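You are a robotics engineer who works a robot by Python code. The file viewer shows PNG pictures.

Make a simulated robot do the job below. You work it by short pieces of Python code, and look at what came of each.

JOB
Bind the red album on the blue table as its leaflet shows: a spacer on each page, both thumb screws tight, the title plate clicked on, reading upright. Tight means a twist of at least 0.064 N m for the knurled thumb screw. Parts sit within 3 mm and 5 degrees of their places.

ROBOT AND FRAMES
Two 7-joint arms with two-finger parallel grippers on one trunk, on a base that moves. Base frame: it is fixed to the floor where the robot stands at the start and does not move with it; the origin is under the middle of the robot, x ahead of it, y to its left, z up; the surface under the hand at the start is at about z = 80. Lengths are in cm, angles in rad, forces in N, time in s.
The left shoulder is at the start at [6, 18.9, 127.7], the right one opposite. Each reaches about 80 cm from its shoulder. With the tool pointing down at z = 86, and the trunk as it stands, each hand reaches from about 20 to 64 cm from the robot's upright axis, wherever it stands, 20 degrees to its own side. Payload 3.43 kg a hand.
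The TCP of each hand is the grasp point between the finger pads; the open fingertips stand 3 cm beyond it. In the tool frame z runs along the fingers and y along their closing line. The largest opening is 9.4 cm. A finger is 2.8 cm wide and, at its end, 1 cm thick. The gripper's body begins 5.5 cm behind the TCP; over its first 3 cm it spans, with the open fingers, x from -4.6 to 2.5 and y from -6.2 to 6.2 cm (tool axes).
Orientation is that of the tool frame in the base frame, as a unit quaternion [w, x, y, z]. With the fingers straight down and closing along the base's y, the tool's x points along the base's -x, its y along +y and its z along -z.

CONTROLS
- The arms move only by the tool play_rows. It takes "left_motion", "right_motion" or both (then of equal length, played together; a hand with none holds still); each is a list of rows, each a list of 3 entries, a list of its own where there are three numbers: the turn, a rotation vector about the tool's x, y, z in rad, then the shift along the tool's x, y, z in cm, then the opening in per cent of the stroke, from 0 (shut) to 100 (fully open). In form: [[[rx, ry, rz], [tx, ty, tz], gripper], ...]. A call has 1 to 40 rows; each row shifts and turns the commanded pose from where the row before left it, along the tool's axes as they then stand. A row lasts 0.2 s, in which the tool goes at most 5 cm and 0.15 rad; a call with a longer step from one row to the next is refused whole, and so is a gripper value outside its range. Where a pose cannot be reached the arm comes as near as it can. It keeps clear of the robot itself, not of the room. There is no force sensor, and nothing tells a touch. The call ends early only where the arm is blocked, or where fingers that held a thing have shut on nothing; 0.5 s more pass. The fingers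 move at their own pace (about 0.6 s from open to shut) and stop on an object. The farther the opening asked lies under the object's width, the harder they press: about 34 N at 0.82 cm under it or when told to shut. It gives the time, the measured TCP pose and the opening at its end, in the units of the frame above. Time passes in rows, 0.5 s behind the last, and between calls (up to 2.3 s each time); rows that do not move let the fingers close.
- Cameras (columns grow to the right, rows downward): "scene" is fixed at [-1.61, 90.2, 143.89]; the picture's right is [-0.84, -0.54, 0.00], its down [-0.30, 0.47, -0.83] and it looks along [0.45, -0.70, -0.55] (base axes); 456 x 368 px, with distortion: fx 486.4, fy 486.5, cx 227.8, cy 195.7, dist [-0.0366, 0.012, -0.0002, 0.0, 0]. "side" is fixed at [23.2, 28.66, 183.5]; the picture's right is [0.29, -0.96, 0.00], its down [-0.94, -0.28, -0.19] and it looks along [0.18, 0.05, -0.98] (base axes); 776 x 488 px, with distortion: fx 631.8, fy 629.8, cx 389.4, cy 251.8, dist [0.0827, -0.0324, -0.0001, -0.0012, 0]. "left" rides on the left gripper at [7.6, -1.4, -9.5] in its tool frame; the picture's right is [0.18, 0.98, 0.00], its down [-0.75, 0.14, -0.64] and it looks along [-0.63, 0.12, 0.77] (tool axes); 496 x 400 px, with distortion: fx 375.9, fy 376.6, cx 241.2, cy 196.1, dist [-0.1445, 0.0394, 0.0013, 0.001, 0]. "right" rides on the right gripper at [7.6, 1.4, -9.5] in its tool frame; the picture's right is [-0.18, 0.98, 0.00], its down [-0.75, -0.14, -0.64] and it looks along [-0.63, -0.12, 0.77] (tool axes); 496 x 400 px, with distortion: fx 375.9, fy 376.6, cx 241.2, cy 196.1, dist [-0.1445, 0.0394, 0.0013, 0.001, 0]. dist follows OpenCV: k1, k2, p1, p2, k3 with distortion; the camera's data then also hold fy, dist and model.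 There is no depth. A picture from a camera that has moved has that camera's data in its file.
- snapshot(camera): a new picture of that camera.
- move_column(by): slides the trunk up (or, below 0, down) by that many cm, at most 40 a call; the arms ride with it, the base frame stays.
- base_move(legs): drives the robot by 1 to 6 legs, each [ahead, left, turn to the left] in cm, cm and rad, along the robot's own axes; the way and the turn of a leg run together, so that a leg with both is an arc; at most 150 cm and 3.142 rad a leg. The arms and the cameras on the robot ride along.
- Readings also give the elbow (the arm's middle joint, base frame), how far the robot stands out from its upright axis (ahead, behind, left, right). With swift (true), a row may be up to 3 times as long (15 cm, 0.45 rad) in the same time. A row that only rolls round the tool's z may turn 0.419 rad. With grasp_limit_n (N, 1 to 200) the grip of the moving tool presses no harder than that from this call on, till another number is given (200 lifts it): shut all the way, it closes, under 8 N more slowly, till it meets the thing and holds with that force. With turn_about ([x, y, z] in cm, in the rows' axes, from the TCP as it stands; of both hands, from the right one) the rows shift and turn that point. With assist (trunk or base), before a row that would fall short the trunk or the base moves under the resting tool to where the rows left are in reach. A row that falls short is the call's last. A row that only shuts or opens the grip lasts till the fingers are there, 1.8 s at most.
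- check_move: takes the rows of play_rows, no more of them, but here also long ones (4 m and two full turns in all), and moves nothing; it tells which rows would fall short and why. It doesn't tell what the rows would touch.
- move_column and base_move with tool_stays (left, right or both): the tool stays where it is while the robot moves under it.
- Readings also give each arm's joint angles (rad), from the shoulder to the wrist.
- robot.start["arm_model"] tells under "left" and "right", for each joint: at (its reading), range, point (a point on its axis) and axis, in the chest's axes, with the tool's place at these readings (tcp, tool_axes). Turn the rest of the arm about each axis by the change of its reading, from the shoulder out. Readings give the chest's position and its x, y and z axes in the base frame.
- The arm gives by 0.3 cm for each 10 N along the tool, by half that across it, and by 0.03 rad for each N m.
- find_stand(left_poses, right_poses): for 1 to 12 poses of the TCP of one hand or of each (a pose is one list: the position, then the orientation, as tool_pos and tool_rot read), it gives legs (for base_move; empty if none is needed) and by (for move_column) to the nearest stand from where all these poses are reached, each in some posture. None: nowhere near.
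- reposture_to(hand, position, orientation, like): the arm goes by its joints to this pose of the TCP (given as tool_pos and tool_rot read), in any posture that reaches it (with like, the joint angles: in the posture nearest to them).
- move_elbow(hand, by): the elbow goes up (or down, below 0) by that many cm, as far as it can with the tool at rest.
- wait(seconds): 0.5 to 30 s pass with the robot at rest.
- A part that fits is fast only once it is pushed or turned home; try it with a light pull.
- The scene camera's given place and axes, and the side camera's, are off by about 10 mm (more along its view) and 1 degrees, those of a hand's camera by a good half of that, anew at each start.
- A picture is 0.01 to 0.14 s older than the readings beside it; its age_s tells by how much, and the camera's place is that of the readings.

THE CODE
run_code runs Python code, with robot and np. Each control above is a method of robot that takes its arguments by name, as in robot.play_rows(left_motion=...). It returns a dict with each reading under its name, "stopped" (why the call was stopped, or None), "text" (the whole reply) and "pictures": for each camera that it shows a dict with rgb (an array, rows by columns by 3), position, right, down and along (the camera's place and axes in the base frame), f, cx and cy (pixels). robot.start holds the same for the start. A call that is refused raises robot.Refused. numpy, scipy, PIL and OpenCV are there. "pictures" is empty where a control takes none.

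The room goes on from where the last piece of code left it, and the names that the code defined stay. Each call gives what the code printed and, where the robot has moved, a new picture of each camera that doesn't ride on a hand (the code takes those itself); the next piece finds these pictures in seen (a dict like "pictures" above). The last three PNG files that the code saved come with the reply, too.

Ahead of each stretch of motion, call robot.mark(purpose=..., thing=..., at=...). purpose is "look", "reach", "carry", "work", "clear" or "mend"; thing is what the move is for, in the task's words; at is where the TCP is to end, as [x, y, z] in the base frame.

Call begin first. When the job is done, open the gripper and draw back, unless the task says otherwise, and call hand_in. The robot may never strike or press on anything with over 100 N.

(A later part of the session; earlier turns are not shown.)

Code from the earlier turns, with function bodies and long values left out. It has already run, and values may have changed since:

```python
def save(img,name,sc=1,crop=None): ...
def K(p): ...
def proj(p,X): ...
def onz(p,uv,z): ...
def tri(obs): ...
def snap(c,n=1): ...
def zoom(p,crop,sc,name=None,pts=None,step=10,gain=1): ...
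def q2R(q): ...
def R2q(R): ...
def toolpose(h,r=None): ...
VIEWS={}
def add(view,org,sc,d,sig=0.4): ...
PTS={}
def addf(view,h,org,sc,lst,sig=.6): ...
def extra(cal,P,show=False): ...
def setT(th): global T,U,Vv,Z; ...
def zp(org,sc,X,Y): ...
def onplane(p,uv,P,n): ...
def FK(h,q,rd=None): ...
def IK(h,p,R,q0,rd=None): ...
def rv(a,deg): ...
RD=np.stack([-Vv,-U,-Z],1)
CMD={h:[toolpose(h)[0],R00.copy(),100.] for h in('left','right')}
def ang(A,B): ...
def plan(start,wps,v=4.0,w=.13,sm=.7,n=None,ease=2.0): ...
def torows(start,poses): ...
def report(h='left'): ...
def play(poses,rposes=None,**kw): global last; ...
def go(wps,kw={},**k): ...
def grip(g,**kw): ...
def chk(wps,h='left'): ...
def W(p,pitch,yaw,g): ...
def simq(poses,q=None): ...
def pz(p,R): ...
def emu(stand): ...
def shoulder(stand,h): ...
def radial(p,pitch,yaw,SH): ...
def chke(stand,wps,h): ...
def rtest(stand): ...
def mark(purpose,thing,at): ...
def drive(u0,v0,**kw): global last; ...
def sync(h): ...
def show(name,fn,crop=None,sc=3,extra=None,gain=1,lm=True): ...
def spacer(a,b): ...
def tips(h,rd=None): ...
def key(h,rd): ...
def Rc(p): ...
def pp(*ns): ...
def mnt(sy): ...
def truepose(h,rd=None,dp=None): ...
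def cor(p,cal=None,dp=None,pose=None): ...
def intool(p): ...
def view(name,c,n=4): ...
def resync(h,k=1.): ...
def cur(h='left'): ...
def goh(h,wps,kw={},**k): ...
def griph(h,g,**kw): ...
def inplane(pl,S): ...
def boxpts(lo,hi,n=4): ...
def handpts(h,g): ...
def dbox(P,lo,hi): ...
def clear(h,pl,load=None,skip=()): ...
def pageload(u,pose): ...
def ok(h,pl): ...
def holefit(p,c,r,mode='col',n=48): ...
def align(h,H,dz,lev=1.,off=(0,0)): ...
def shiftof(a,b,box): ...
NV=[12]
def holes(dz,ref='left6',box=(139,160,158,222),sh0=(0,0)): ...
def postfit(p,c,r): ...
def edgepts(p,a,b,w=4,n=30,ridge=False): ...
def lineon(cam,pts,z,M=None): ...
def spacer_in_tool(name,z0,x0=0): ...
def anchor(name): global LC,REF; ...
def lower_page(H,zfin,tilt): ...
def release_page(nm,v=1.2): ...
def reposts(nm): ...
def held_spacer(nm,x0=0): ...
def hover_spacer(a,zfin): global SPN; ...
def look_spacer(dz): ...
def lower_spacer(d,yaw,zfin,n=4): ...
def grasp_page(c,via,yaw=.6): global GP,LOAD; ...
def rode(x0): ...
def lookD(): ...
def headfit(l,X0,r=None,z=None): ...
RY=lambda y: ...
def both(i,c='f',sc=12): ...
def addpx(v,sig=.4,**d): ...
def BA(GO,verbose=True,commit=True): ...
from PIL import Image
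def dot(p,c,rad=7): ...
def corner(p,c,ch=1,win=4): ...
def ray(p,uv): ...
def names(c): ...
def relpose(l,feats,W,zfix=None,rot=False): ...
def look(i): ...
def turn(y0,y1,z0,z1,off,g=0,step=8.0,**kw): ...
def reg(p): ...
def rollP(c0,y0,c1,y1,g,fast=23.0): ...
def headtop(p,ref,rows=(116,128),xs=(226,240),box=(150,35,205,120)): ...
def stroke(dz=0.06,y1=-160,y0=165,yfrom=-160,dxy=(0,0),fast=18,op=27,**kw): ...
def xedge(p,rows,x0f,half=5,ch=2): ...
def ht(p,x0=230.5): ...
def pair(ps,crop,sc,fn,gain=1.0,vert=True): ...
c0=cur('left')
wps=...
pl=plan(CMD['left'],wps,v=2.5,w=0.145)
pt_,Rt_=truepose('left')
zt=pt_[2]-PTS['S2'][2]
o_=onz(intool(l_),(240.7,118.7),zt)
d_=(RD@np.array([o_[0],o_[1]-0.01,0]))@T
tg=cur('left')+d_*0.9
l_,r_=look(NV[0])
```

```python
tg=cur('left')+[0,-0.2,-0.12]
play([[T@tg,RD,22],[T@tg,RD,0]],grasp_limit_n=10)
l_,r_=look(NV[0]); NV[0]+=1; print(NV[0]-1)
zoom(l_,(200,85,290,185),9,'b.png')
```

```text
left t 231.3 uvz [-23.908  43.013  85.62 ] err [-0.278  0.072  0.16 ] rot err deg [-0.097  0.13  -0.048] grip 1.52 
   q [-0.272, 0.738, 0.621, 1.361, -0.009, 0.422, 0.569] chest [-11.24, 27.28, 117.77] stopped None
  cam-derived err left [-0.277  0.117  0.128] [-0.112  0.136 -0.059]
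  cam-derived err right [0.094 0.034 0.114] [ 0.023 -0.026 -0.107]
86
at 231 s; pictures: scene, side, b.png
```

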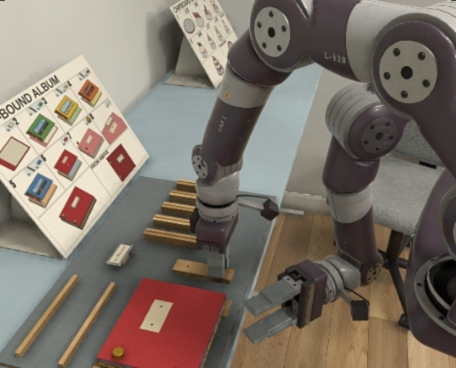

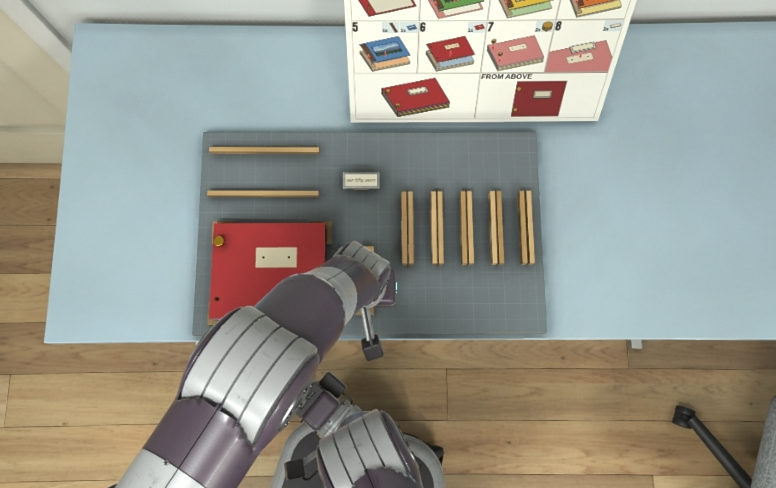

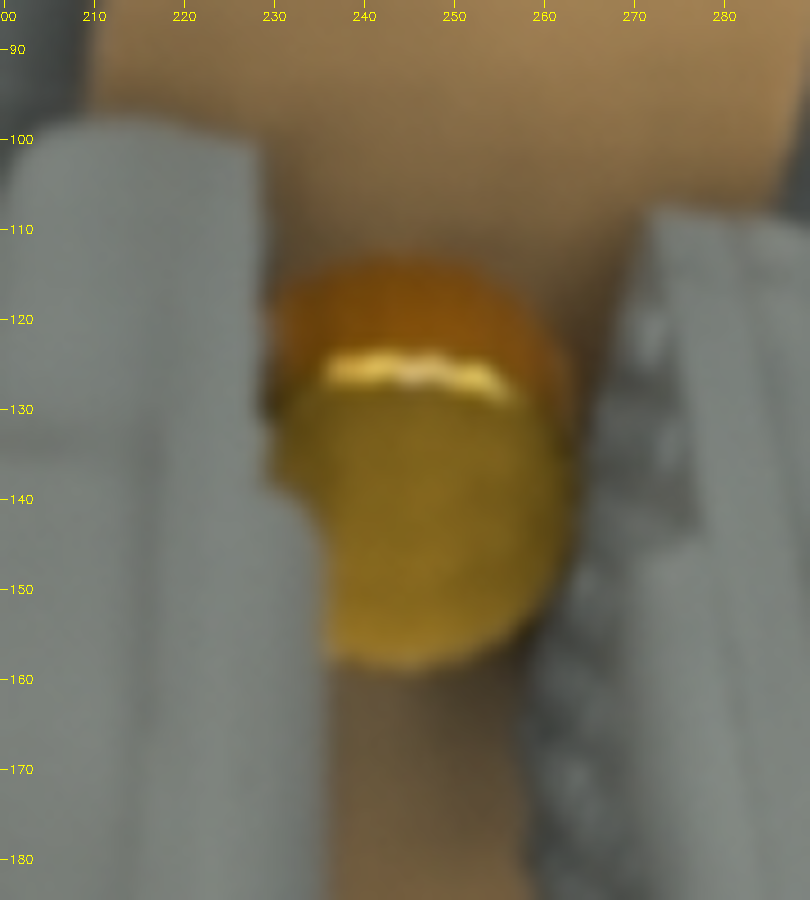

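```python
c0=cur('left')
wps=[((c0[0],c0[1],88.0),RY(4),0),((-26,43,90.6),RY(25),0),((-44,42.9,91),RY(140),0),((-46.35,42.9,89.4),RY(160),0)]
pl=plan(CMD['left'],wps,v=2.2,w=0.145)
print(len(pl)); 
for q_ in pl[:4]: print(q_[0]@T)
clear('left',pl); ok('left',pl)
assert all(np.linalg.norm((q_[0]@T-c0)[:2])<0.12 for q_ in pl[:8] if q_[0][2]<86.6)
mark('carry','near thumb screw',(-46.35,42.9,87.3))
play(pl)
l_,r_=look(NV[0]); NV[0]+=1; print(NV[0]-1)
zoom(l_,(200,85,290,185),9,'b.png')
zoom(r_,(185,50,255,110),13,'a.png',step=5,gain=1.2)
Image.fromarray(l_['rgb'].astype(np.uint8)).resize((992,800),Image.BICUBIC).save('c.png')
```

```text
22
[-23.655  42.941  85.983]
[-23.827  42.945  87.419]
[-24.459  42.961  88.821]
[-25.379  42.982  89.832]
22 {'table': (2.22, 0), 'mat': (1.62, 0), 'screws': (-0.38, 0), 'plate': (16.36, 0), 'other': (5.75, 0)}
every row is in reach
left t 236.1 uvz [-46.545  42.895  89.52 ] err [-0.195 -0.005  0.12 ] rot err deg [-0.145 -0.073  0.078] grip 1.52 
   q [0.311, 0.466, 0.717, 1.646, -0.003, 0.312, 2.773] chest [-11.27, 27.29, 117.77] stopped None
  cam-derived err left [-0.27   0.194  0.066] [0.115 0.022 0.03 ]
  cam-derived err right [0.054 0.036 0.112] [ 0.023 -0.053 -0.108]
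87
at 236 s; pictures: scene, side, b.png, a.png, c.png
```

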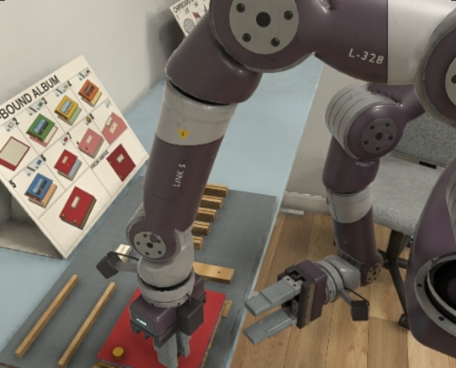

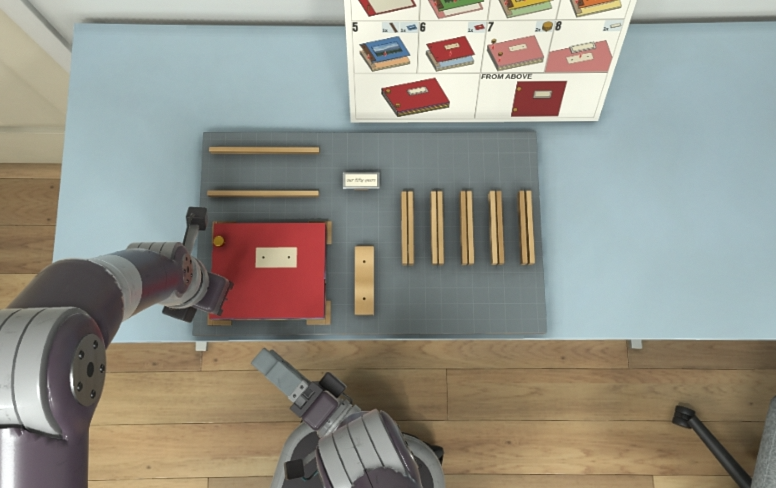

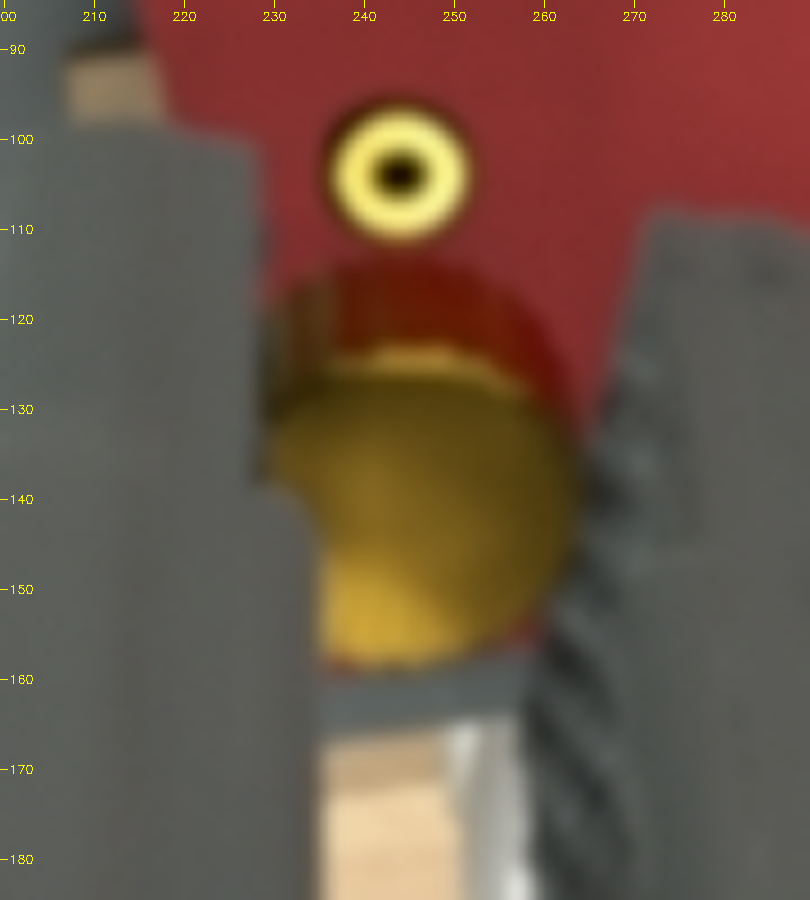

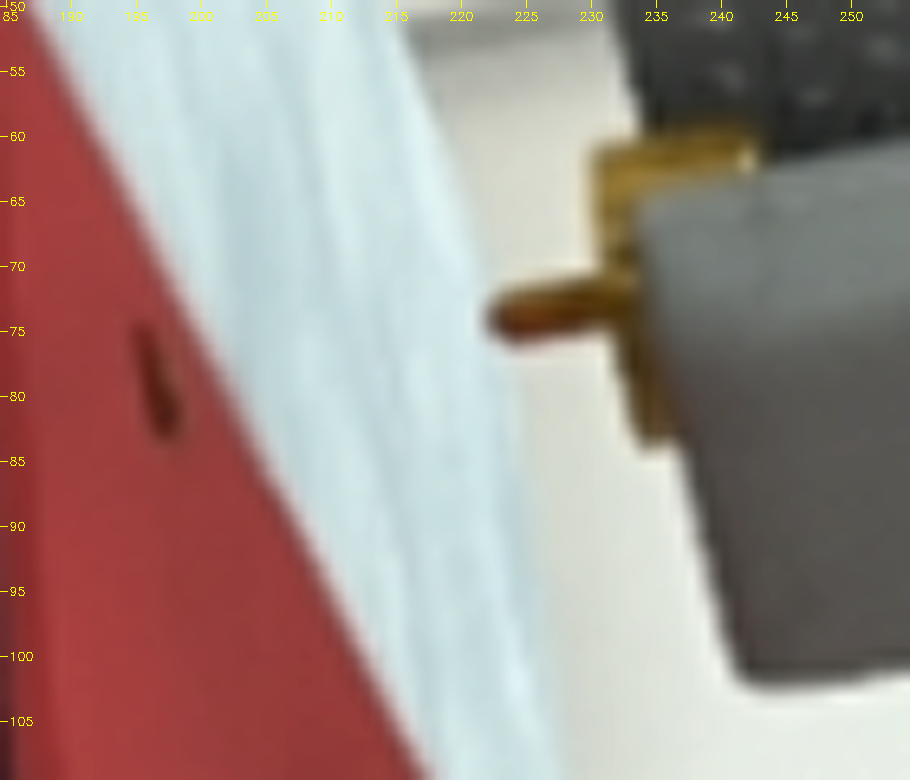

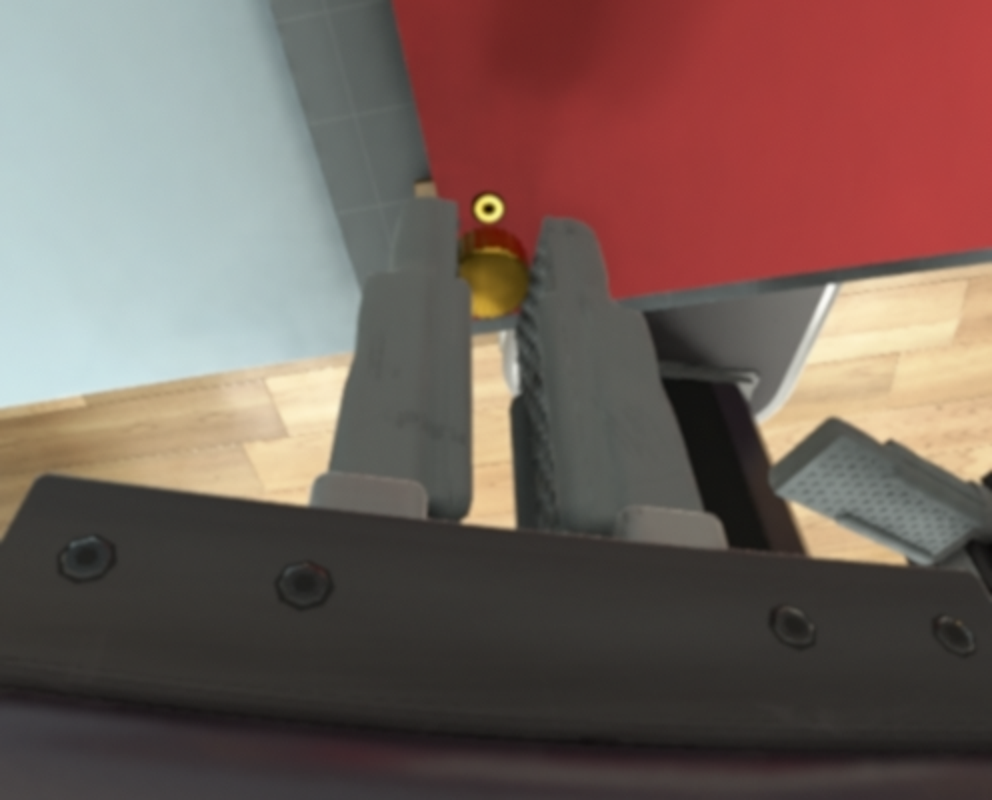

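```python
pt_,Rt_=truepose('left'); zt=pt_[2]-PTS['Pn'][2]
o_=onz(intool(l_),(244.1,103.9),zt); print(pt_@T,zt,o_)
rc=cor(r_); o0,dd=ray(rc,(196.5,79.0)); nh=np.array([dd[0],dd[1],0]); nh/=np.linalg.norm(nh); lat=np.cross(nh,[0,0,1]); print(nh@T,lat@T)
def rp(px,rc): 
    X=onplane(rc,px,PTS['Pn'],nh); return np.array([(X-PTS['Pn'])@lat,X[2]])
for n_,px in (('hole',(196.5,79.0)),('tip',(222.0,74.0)),('head bottom',(232.0,72.4)),('headtop corner',(242.6,59.3))): print(n_,rp(px,rc))
# same for far screw in view 69
rc9=cor(VIEWS['right69']); nf=T@np.array([-0.364,0.928,0])
for n_,px in (('hole',(220.5,123.6)),('tip',(240.7,121.9)),('headtop corner',(256.3,111))): print(n_,onplane(rc9,px,PTS['Pf'],nf)@T)
```

```text
[-46.545  42.895  89.52 ] 5.823761003632626 [-0.048  0.075  5.824]
[-0.481  0.877  0.   ] [0.877 0.481 0.   ]
hole [-0.125 83.726]
tip [-0.133 85.558]
head bottom [-0.115 86.264]
headtop corner [-0.853 87.142]
hole [-46.622  51.919  83.758]
tip [-46.468  51.979  85.641]
headtop corner [-47.156  51.709  87.225]
at 236 s; pictures: none, as the robot has not moved
```

```python
l87=l_
go([((-46.33,42.87,87.78),RY(160),0)],v=0.6)
l_,r_=look(NV[0]); NV[0]+=1; print(NV[0]-1)
zoom(r_,(188,62,228,97),24,'a.png',step=2,gain=1.2)
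zoom(l_,(180,60,330,190),6,'b.png')
```

```text
left t 237.4 uvz [-46.608  42.893  88.   ] err [-0.278  0.023  0.22 ] rot err deg [ 0.     0.    -0.269] grip 1.52 
   q [0.311, 0.51, 0.73, 1.62, -0.007, 0.283, 2.773] chest [-11.27, 27.29, 117.77] stopped None
  cam-derived err left [-0.345  0.079  0.156] [ 0.036  0.003 -0.112]
  cam-derived err right [0.048 0.048 0.111] [ 0.019 -0.062 -0.108]
88
at 237 s; pictures: scene, side, a.png, b.png
```

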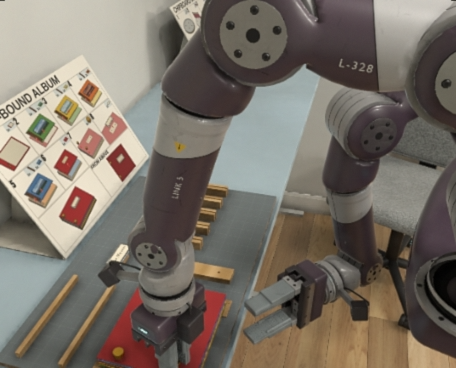

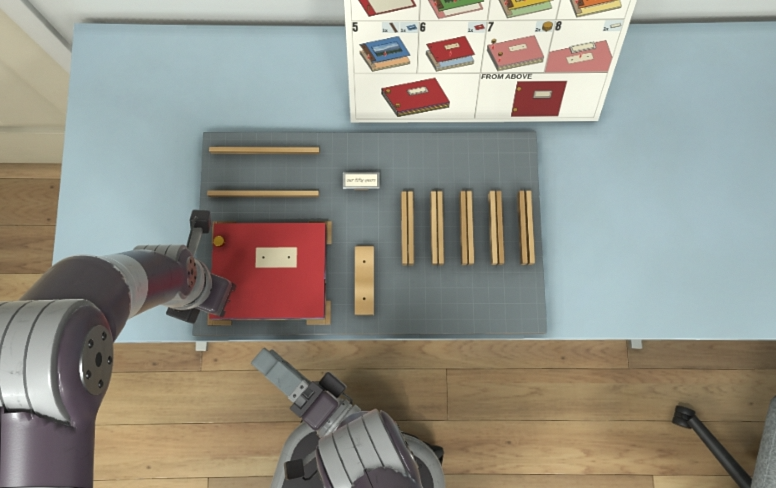

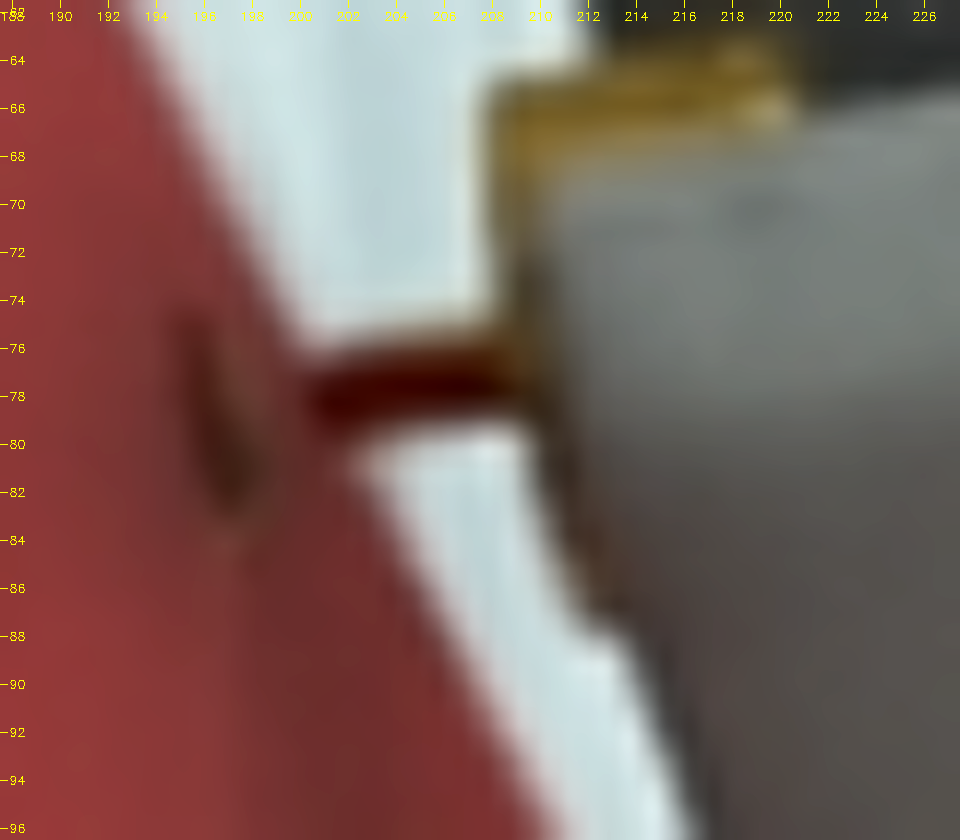

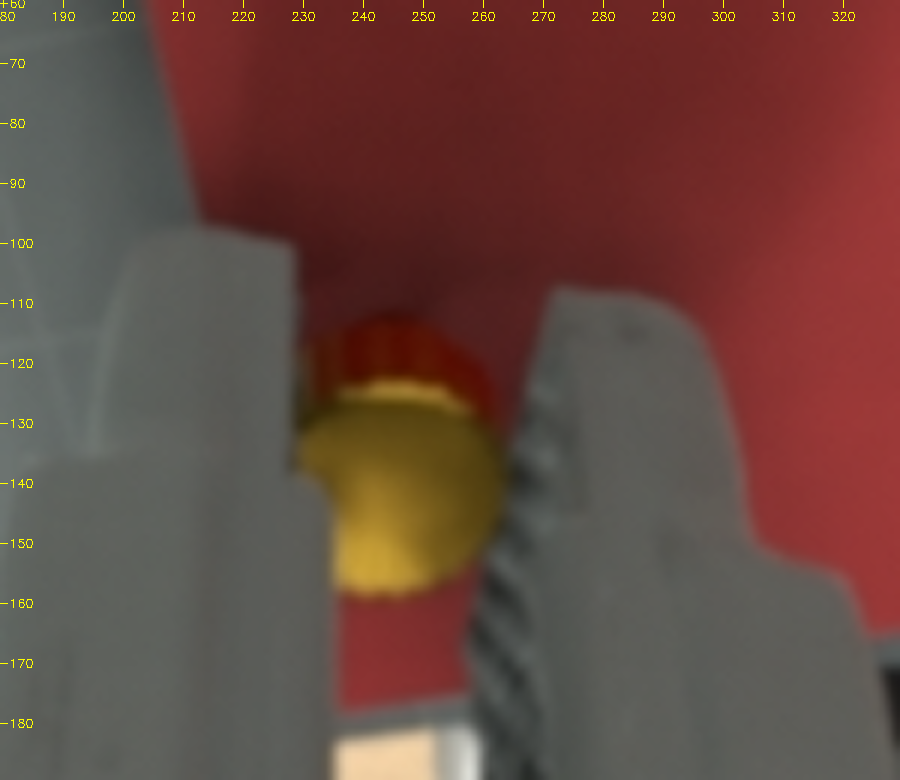

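```python
l88=l_
rc=cor(r_); print(rp((196.5,79.0),rc),rp((200.0,78.4),rc),rp((220.6,63.7),rc))
dz=87.142-rp((220.6,63.7),rc)[1]; print('dz',dz)
def edges(l,zt,e1,e2):
    lt=intool(l); out=[]
    for (a,b),ax in ((e1,0),(e2,1)):
        P_=edgepts(l,np.array(a,float),np.array(b,float),w=5)
        Q=np.array([(RY(160)@onz(lt,q,zt))@T for q in P_]); out.append(np.polyfit(Q[:,1-ax],Q[:,ax],1))
    return out
print(edges(l87,5.70,((197,10),(215,85)),((320,148),(420,135))))
print(edges(l88,5.70-dz,((191,10),(211,90)),((332,164.5),(420,152.5))))
Image.fromarray(l_['rgb'].astype(np.uint8)).resize((992,800),Image.BICUBIC).save('c.png')
```

```text
[-0.132 83.717] [-0.127 83.97 ] [-0.843 85.584]
dz 1.5583334436395262
[array([-0.005, -1.044]), array([-0.039, -2.795])]
[array([-0.008, -1.02 ]), array([-0.049, -2.724])]
at 237 s; pictures: c.png
```

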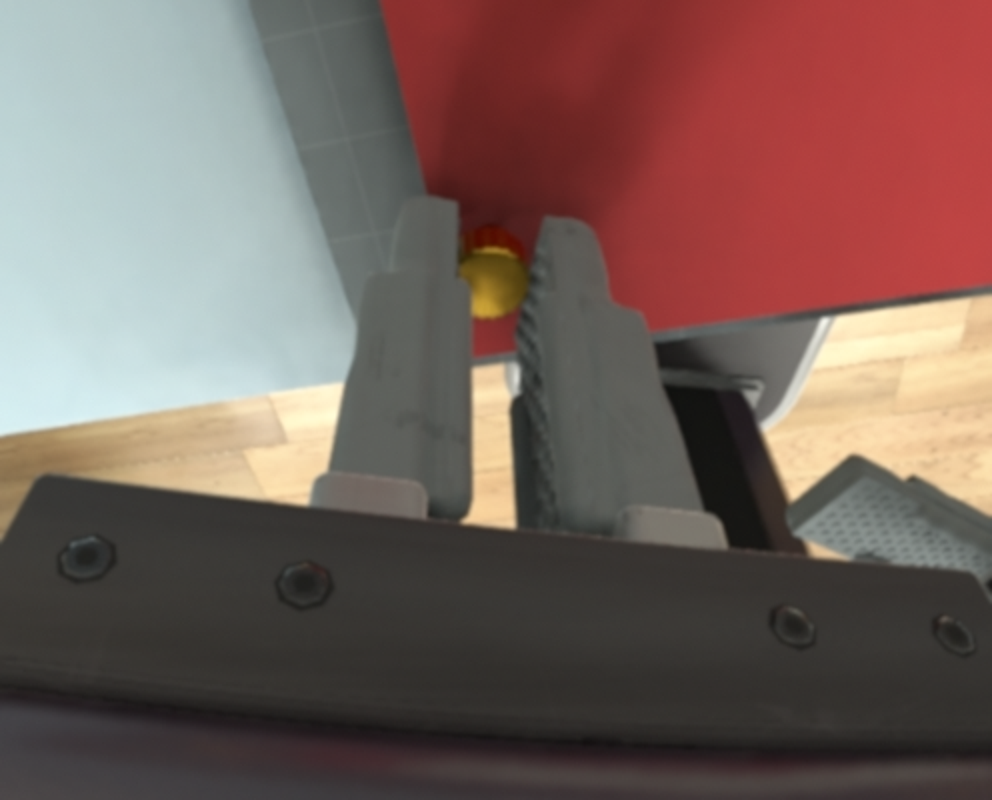

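```python
go([((-46.33,42.87,87.18),RY(160),0)],v=0.2)
l_,r_=look(NV[0]); NV[0]+=1; print(NV[0]-1)
zoom(r_,(188,62,228,97),24,'a.png',step=2,gain=1.2)
zoom(l_,(200,85,290,185),9,'b.png')
```

```text
left t 238.7 uvz [-46.628  42.899  87.44 ] err [-0.298  0.029  0.26 ] rot err deg [-0.036 -0.109 -0.269] grip 1.52 
   q [0.311, 0.525, 0.733, 1.609, -0.005, 0.272, 2.772] chest [-11.27, 27.28, 117.76] stopped None
  cam-derived err left [-0.327  0.197  0.194] [-0.042 -0.056 -0.178]
  cam-derived err right [0.048 0.048 0.112] [ 0.02  -0.052 -0.107]
89
at 239 s; pictures: scene, side, a.png, b.png
```

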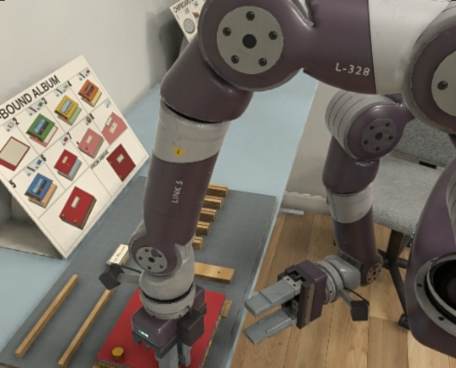

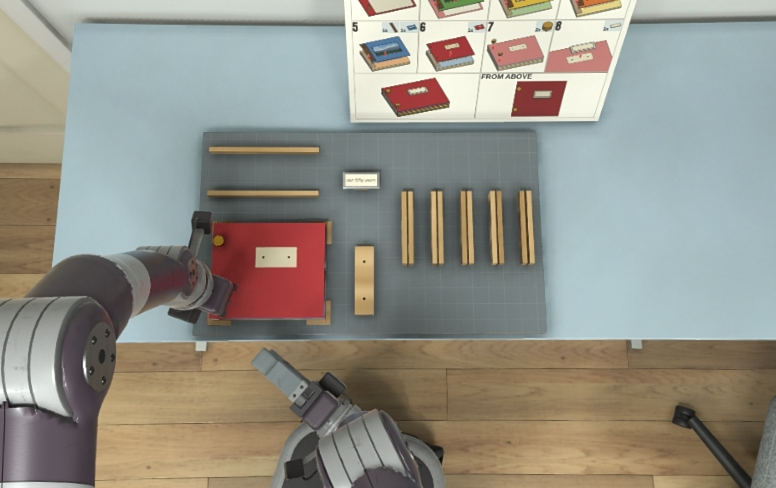

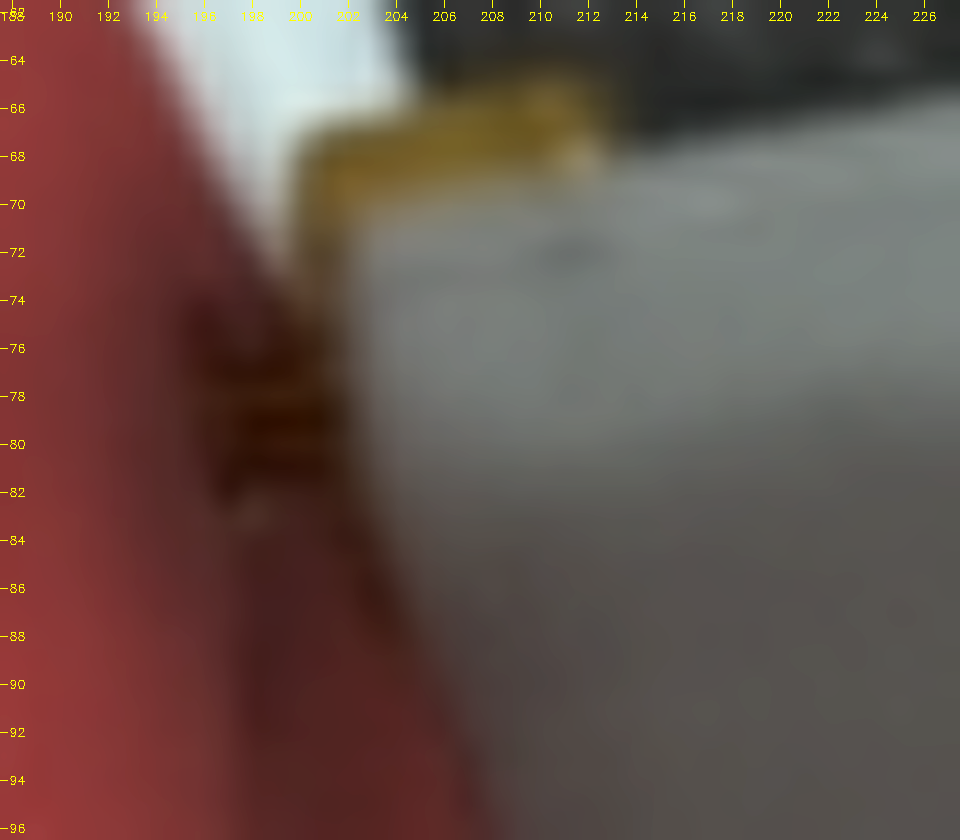

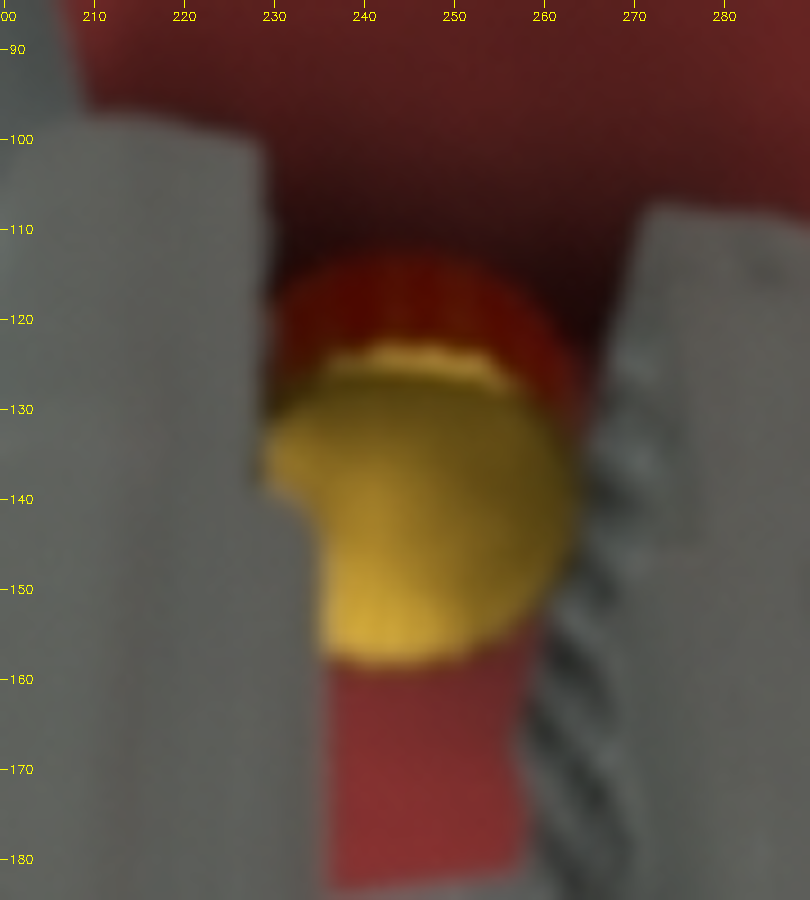

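```python
c0=cur('left')
mark('work','near thumb screw',c0-[0,0,0.3])
play(rollP(c0,160,c0-[0,0,0.1],-158,0,fast=14))
l_,r_=look(NV[0]); NV[0]+=1; print(NV[0]-1)
zoom(r_,(188,62,228,97),24,'a.png',step=2,gain=1.2)
zoom(l_,(200,85,290,185),9,'b.png')
def htn(p,x0): return round(x0+xedge(p,range(70,83),lambda y:x0+0.175*(y-76),half=4),2), round(xedge(p,range(175,215),lambda y:232+(y-175)*0.135,half=4),2)
print(htn(r_,214))
```

```text
left t 244.0 uvz [-46.569  42.85   87.33 ] err [-0.239 -0.02   0.25 ] rot err deg [-0.224 -0.125 -0.534] grip 1.52 
   q [0.312, 0.531, 0.714, 1.62, 0.003, 0.279, -2.794] chest [-11.37, 27.27, 117.43] stopped None
  cam-derived err left [-0.402  0.124  0.1  ] [-0.043 -0.055 -0.486]
  cam-derived err right [0.067 0.013 0.127] [ 0.044 -0.04  -0.108]
90
(np.float64(213.42), np.float64(0.69))
at 244 s; pictures: scene, side, a.png, b.png
```

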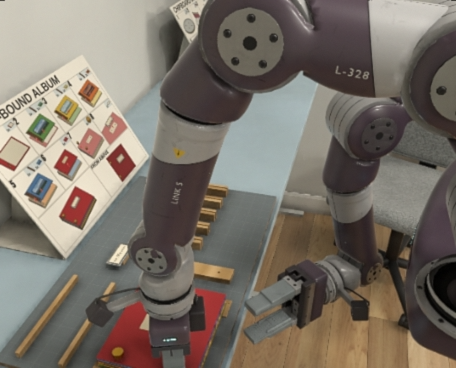

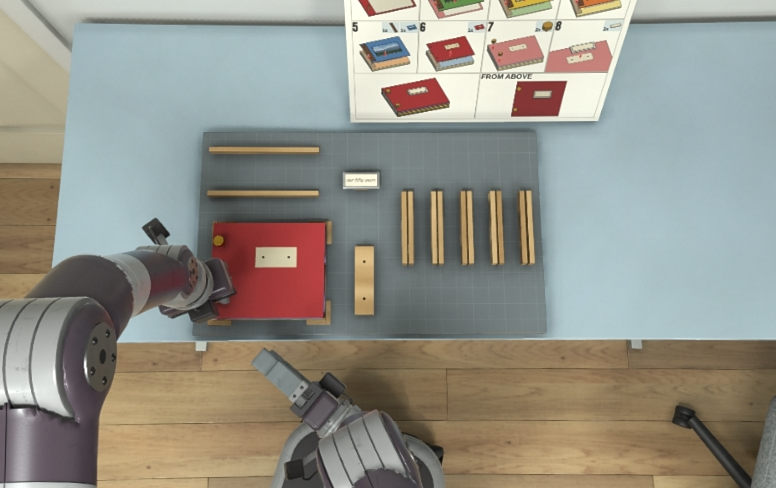

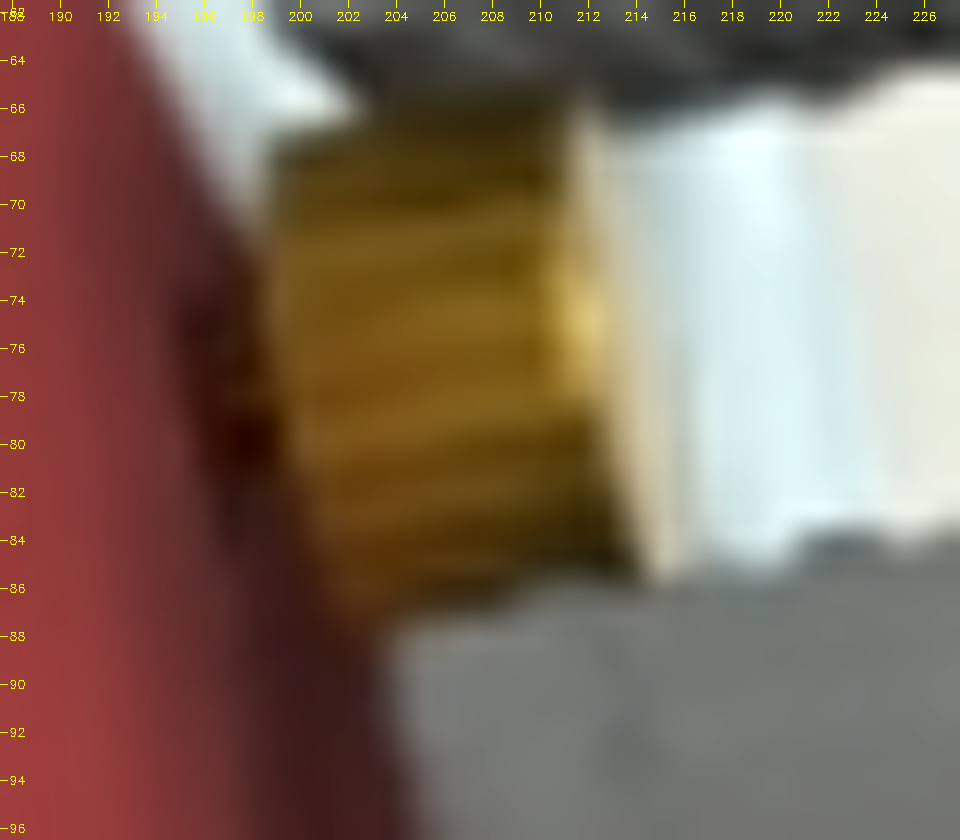

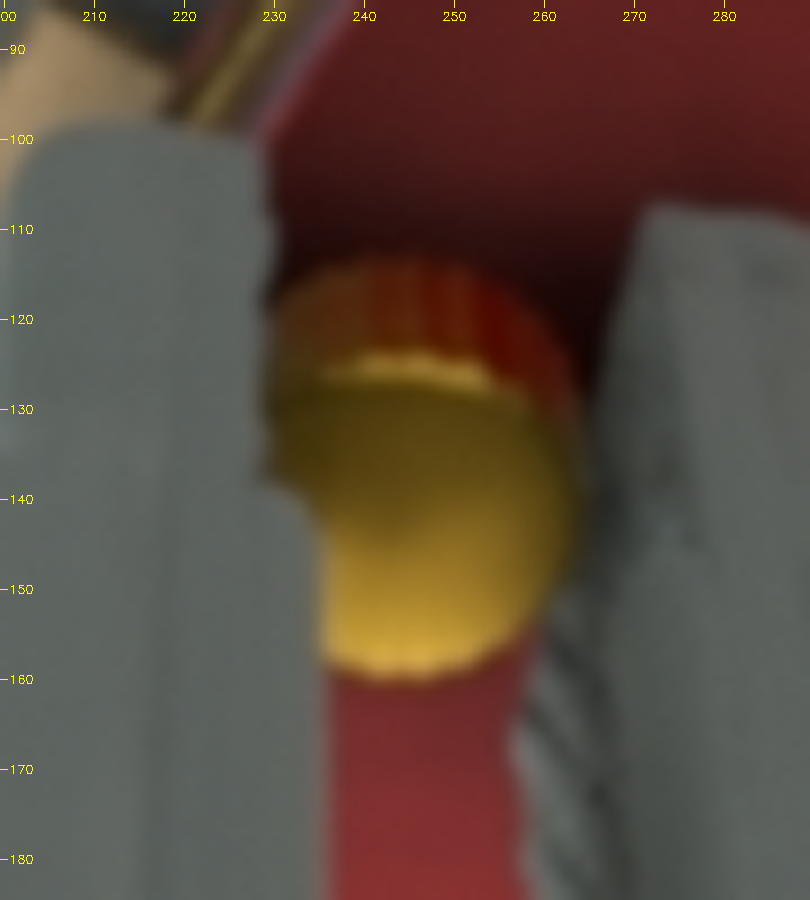

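```python
def htn(p,x0):
    # near rim of the head's top face (dark side -> bright top), and the far screw as fixed reference
    return round(x0+xedge(p,range(79,85),lambda y:x0+0.27*(y-82),half=3,ch=1),2), round(x0+xedge(p,range(70,83),lambda y:x0+0.175*(y-76),half=4),2), round(xedge(p,range(175,215),lambda y:232+(y-175)*0.135,half=4),2)
hp=htn(r_,213.2); print(hp)
for k_ in range(3):
    stroke(0.045,y1=-158,yfrom=-158)
    l_,r_=look(NV[0]); NV[0]+=1
    h_=htn(r_,hp[0]-0.85); print('HEAD',NV[0]-1,h_)
    if hp[0]-h_[0]<0.4: break
    hp=h_
zoom(r_,(188,62,228,97),24,'a.png',step=2,gain=1.2)
zoom(l_,(200,85,290,185),9,'b.png')
```

```text
(np.float64(213.58), np.float64(213.03), np.float64(0.69))
left t 253.0 uvz [-46.673  42.85   87.2  ] err [-0.343 -0.02   0.165] rot err deg [-0.109 -0.12  -0.171] grip 1.51 
   q [0.312, 0.531, 0.716, 1.625, 0.003, 0.271, -2.789] chest [-11.19, 27.37, 117.45] stopped None
  cam-derived err left [-0.267  0.096  0.143] [ 0.101 -0.117 -0.226]
  cam-derived err right [0.057 0.045 0.112] [ 0.022 -0.05  -0.108]
HEAD 91 (np.float64(212.9), np.float64(212.52), np.float64(0.89))
left t 262.7 uvz [-46.54   42.914  87.18 ] err [-0.21   0.044  0.19 ] rot err deg [ 0.005 -0.114 -0.317] grip 1.51 
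   q [0.312, 0.538, 0.707, 1.632, 0.01, 0.267, -2.798] chest [-11.17, 27.38, 117.45] stopped None
  cam-derived err left [-0.269 -0.028  0.201] [ 0.015 -0.169 -0.206]
  cam-derived err right [0.058 0.047 0.112] [ 0.019 -0.05  -0.112]
HEAD 92 (np.float64(212.5), np.float64(211.96), np.float64(0.92))
left t 272.0 uvz [-46.602  42.881  87.16 ] err [-0.272  0.011  0.215] rot err deg [-0.12   0.109 -0.679] grip 1.53 
   q [0.309, 0.538, 0.7, 1.635, -0.003, 0.269, -2.787] chest [-11.16, 27.4, 117.45] stopped None
  cam-derived err left [-0.294  0.118  0.254] [-0.04   0.069 -0.664]
  cam-derived err right [0.051 0.058 0.11 ] [ 0.01  -0.058 -0.11 ]
HEAD 93 (np.float64(211.76), np.float64(211.2), np.float64(1.01))
at 272 s; pictures: scene, side, a.png, b.png
```

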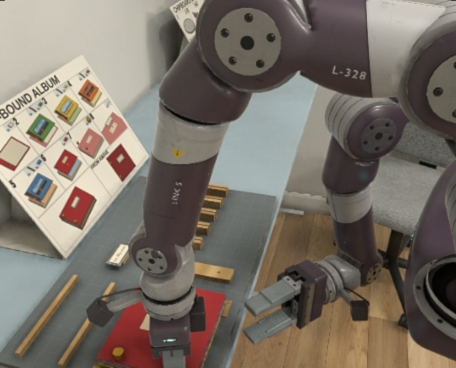

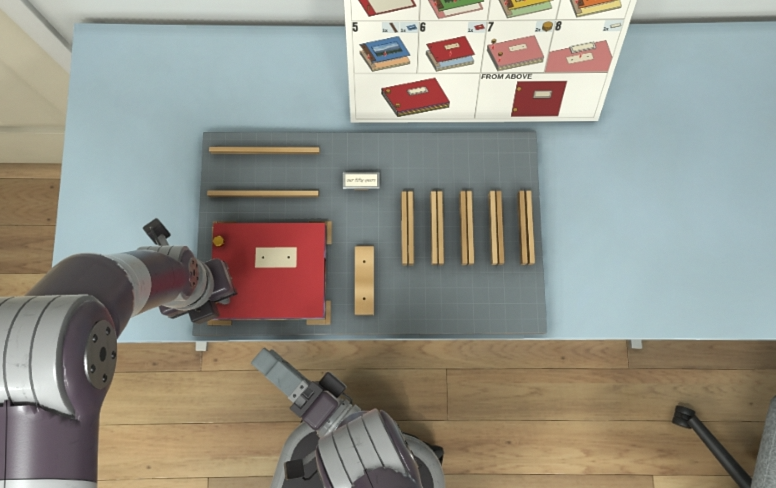

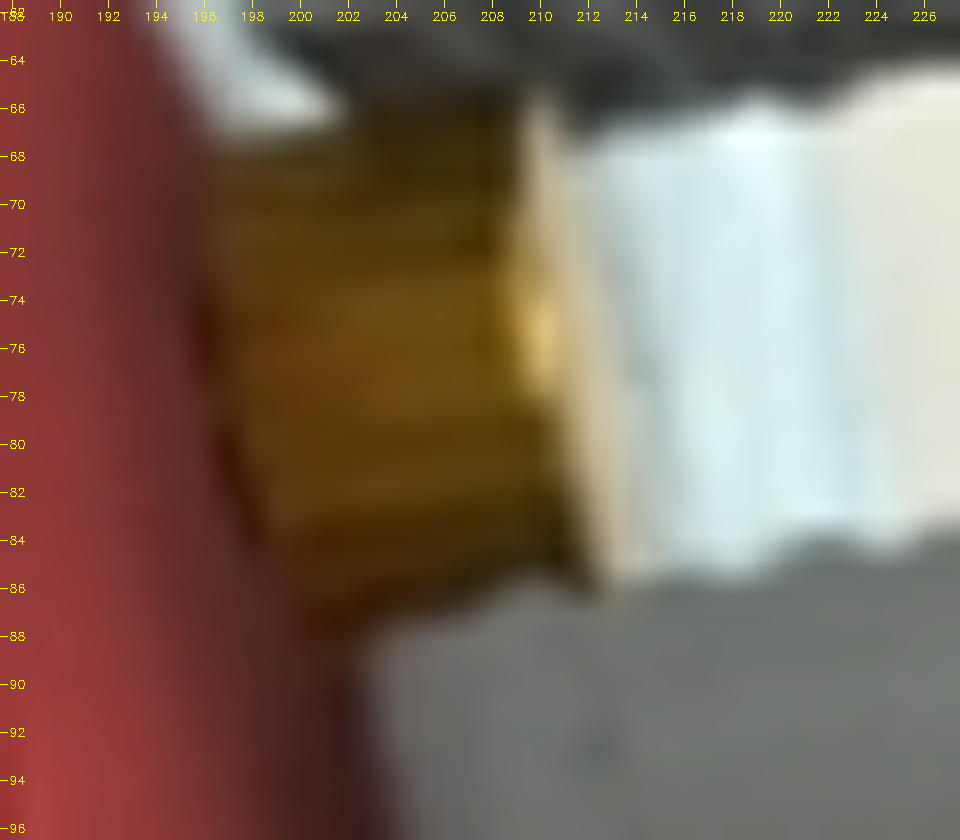

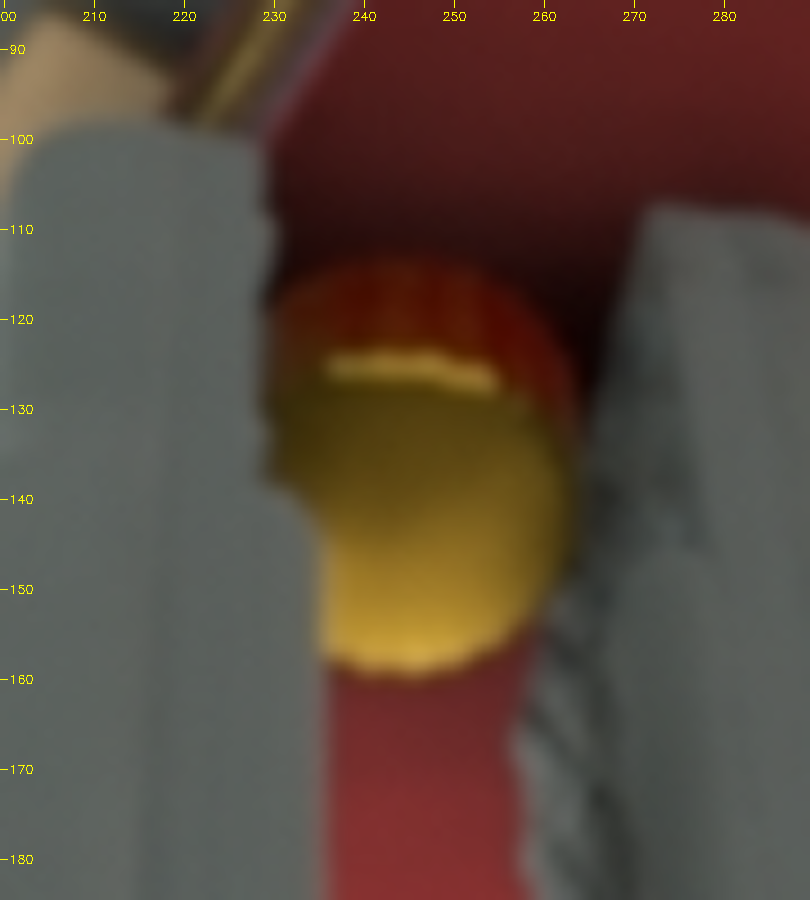

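```python
stroke(0.03,y1=-158,yfrom=-158,fast=14,grasp_limit_n=18) if False else None
c=cur('left')
play([[T@c,RY(-158),27]]+rollP(c,-158,c,165,27)+[[T@c,RY(165),0]]+rollP(c,165,c-[0,0,0.03],-158,0,fast=15),grasp_limit_n=18)
l_,r_=look(NV[0]); NV[0]+=1
h_=htn(r_,211.1); print('HEAD',NV[0]-1,h_)
zoom(r_,(188,62,228,97),24,'a.png',step=2,gain=1.2)
zoom(l_,(200,85,290,185),9,'b.png')
```

```text
left t 281.8 uvz [-46.549  42.917  87.14 ] err [-0.219  0.047  0.225] rot err deg [-0.12   0.109 -0.426] grip 1.46 
   q [0.307, 0.536, 0.709, 1.628, -0.014, 0.271, -2.77] chest [-11.21, 27.4, 117.45] stopped None
  cam-derived err left [-0.204  0.068  0.25 ] [ 0.055  0.117 -0.415]
  cam-derived err right [0.044 0.039 0.112] [ 0.022 -0.056 -0.102]
HEAD 94 (np.float64(210.63), np.float64(210.43), np.float64(0.89))
at 282 s; pictures: scene, side, a.png, b.png
```

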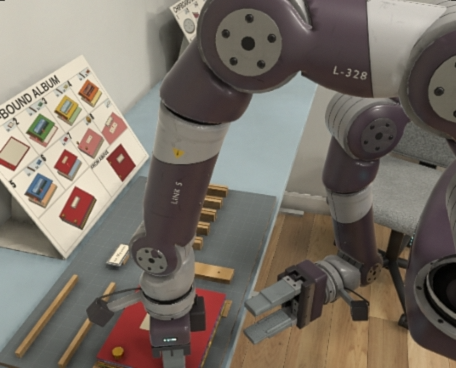

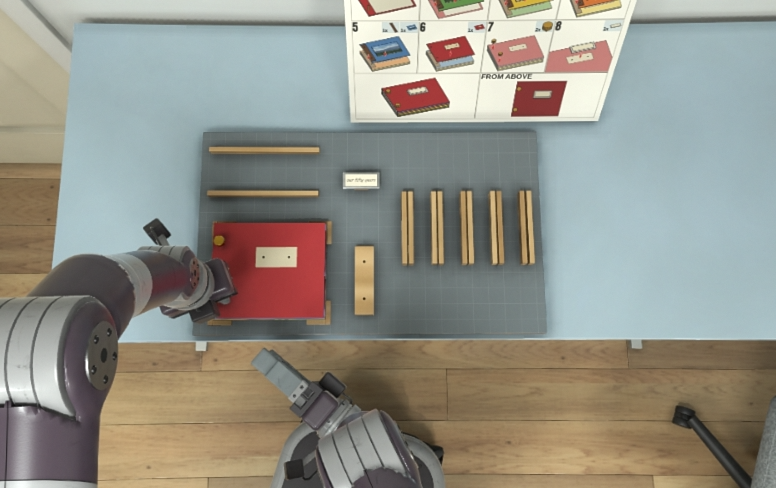

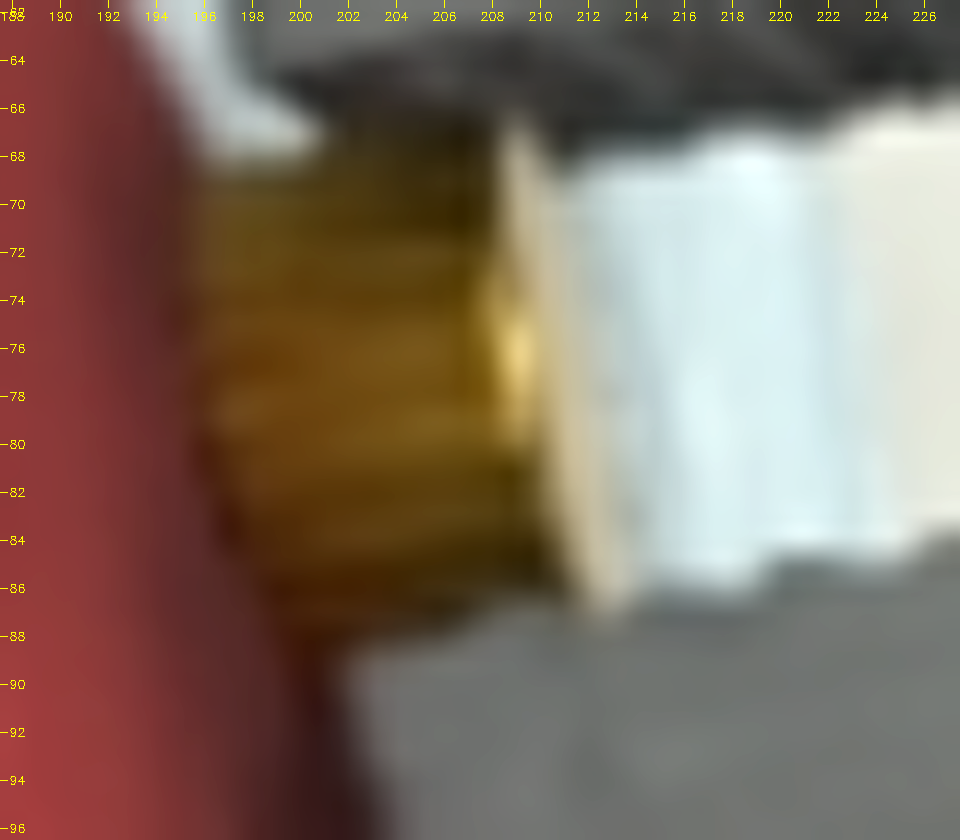

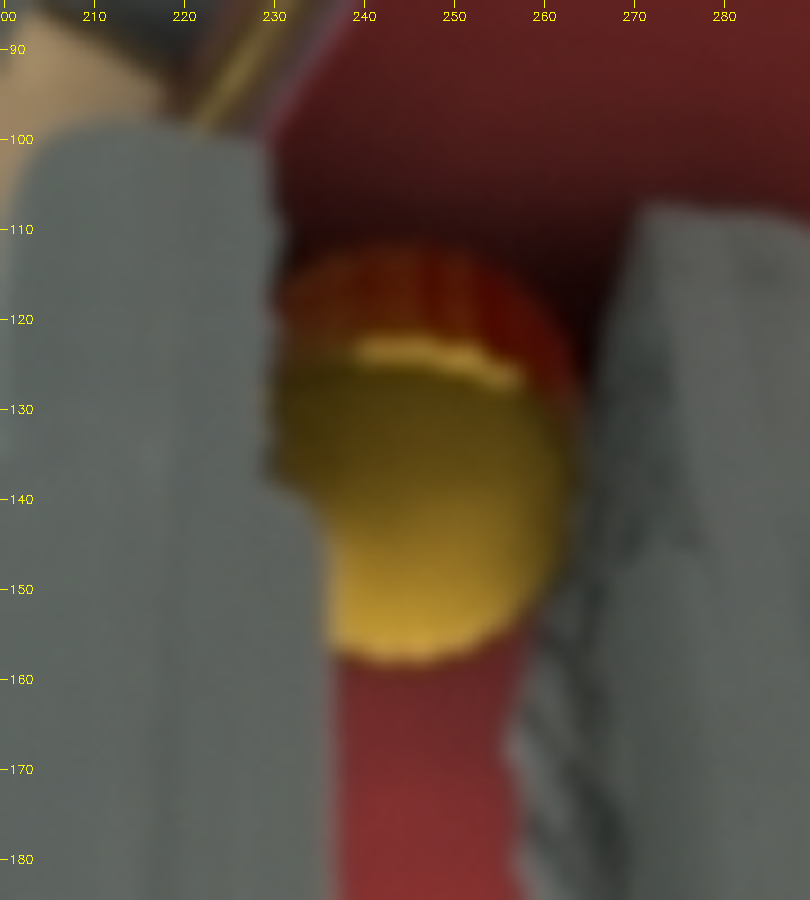

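```python
c=cur('left')
play([[T@c,RY(-158),27]]+rollP(c,-158,c,165,27)+[[T@c,RY(165),0]]+rollP(c,165,c,-158,0,fast=15),grasp_limit_n=18)
l_,r_=look(NV[0]); NV[0]+=1
h_=htn(r_,210.6); print('HEAD',NV[0]-1,h_, htn(VIEWS['right94'],210.6))
zoom(r_,(188,62,228,97),24,'a.png',step=2,gain=1.2)
zoom(l_,(200,85,290,185),9,'b.png')
```

```text
left t 291.1 uvz [-46.646  42.873  87.08 ] err [-0.316  0.003  0.165] rot err deg [-0.114 -0.005 -0.426] grip 1.47 
   q [0.307, 0.532, 0.717, 1.621, -0.009, 0.272, -2.777] chest [-11.19, 27.38, 117.45] stopped None
  cam-derived err left [-0.317 -0.051  0.099] [-0.123  0.138 -0.392]
  cam-derived err right [0.045 0.04  0.112] [ 0.023 -0.054 -0.113]
HEAD 95 (np.float64(210.66), np.float64(210.1), np.float64(0.92)) (np.float64(210.49), np.float64(210.11), np.float64(0.89))
at 291 s; pictures: scene, side, a.png, b.png
```

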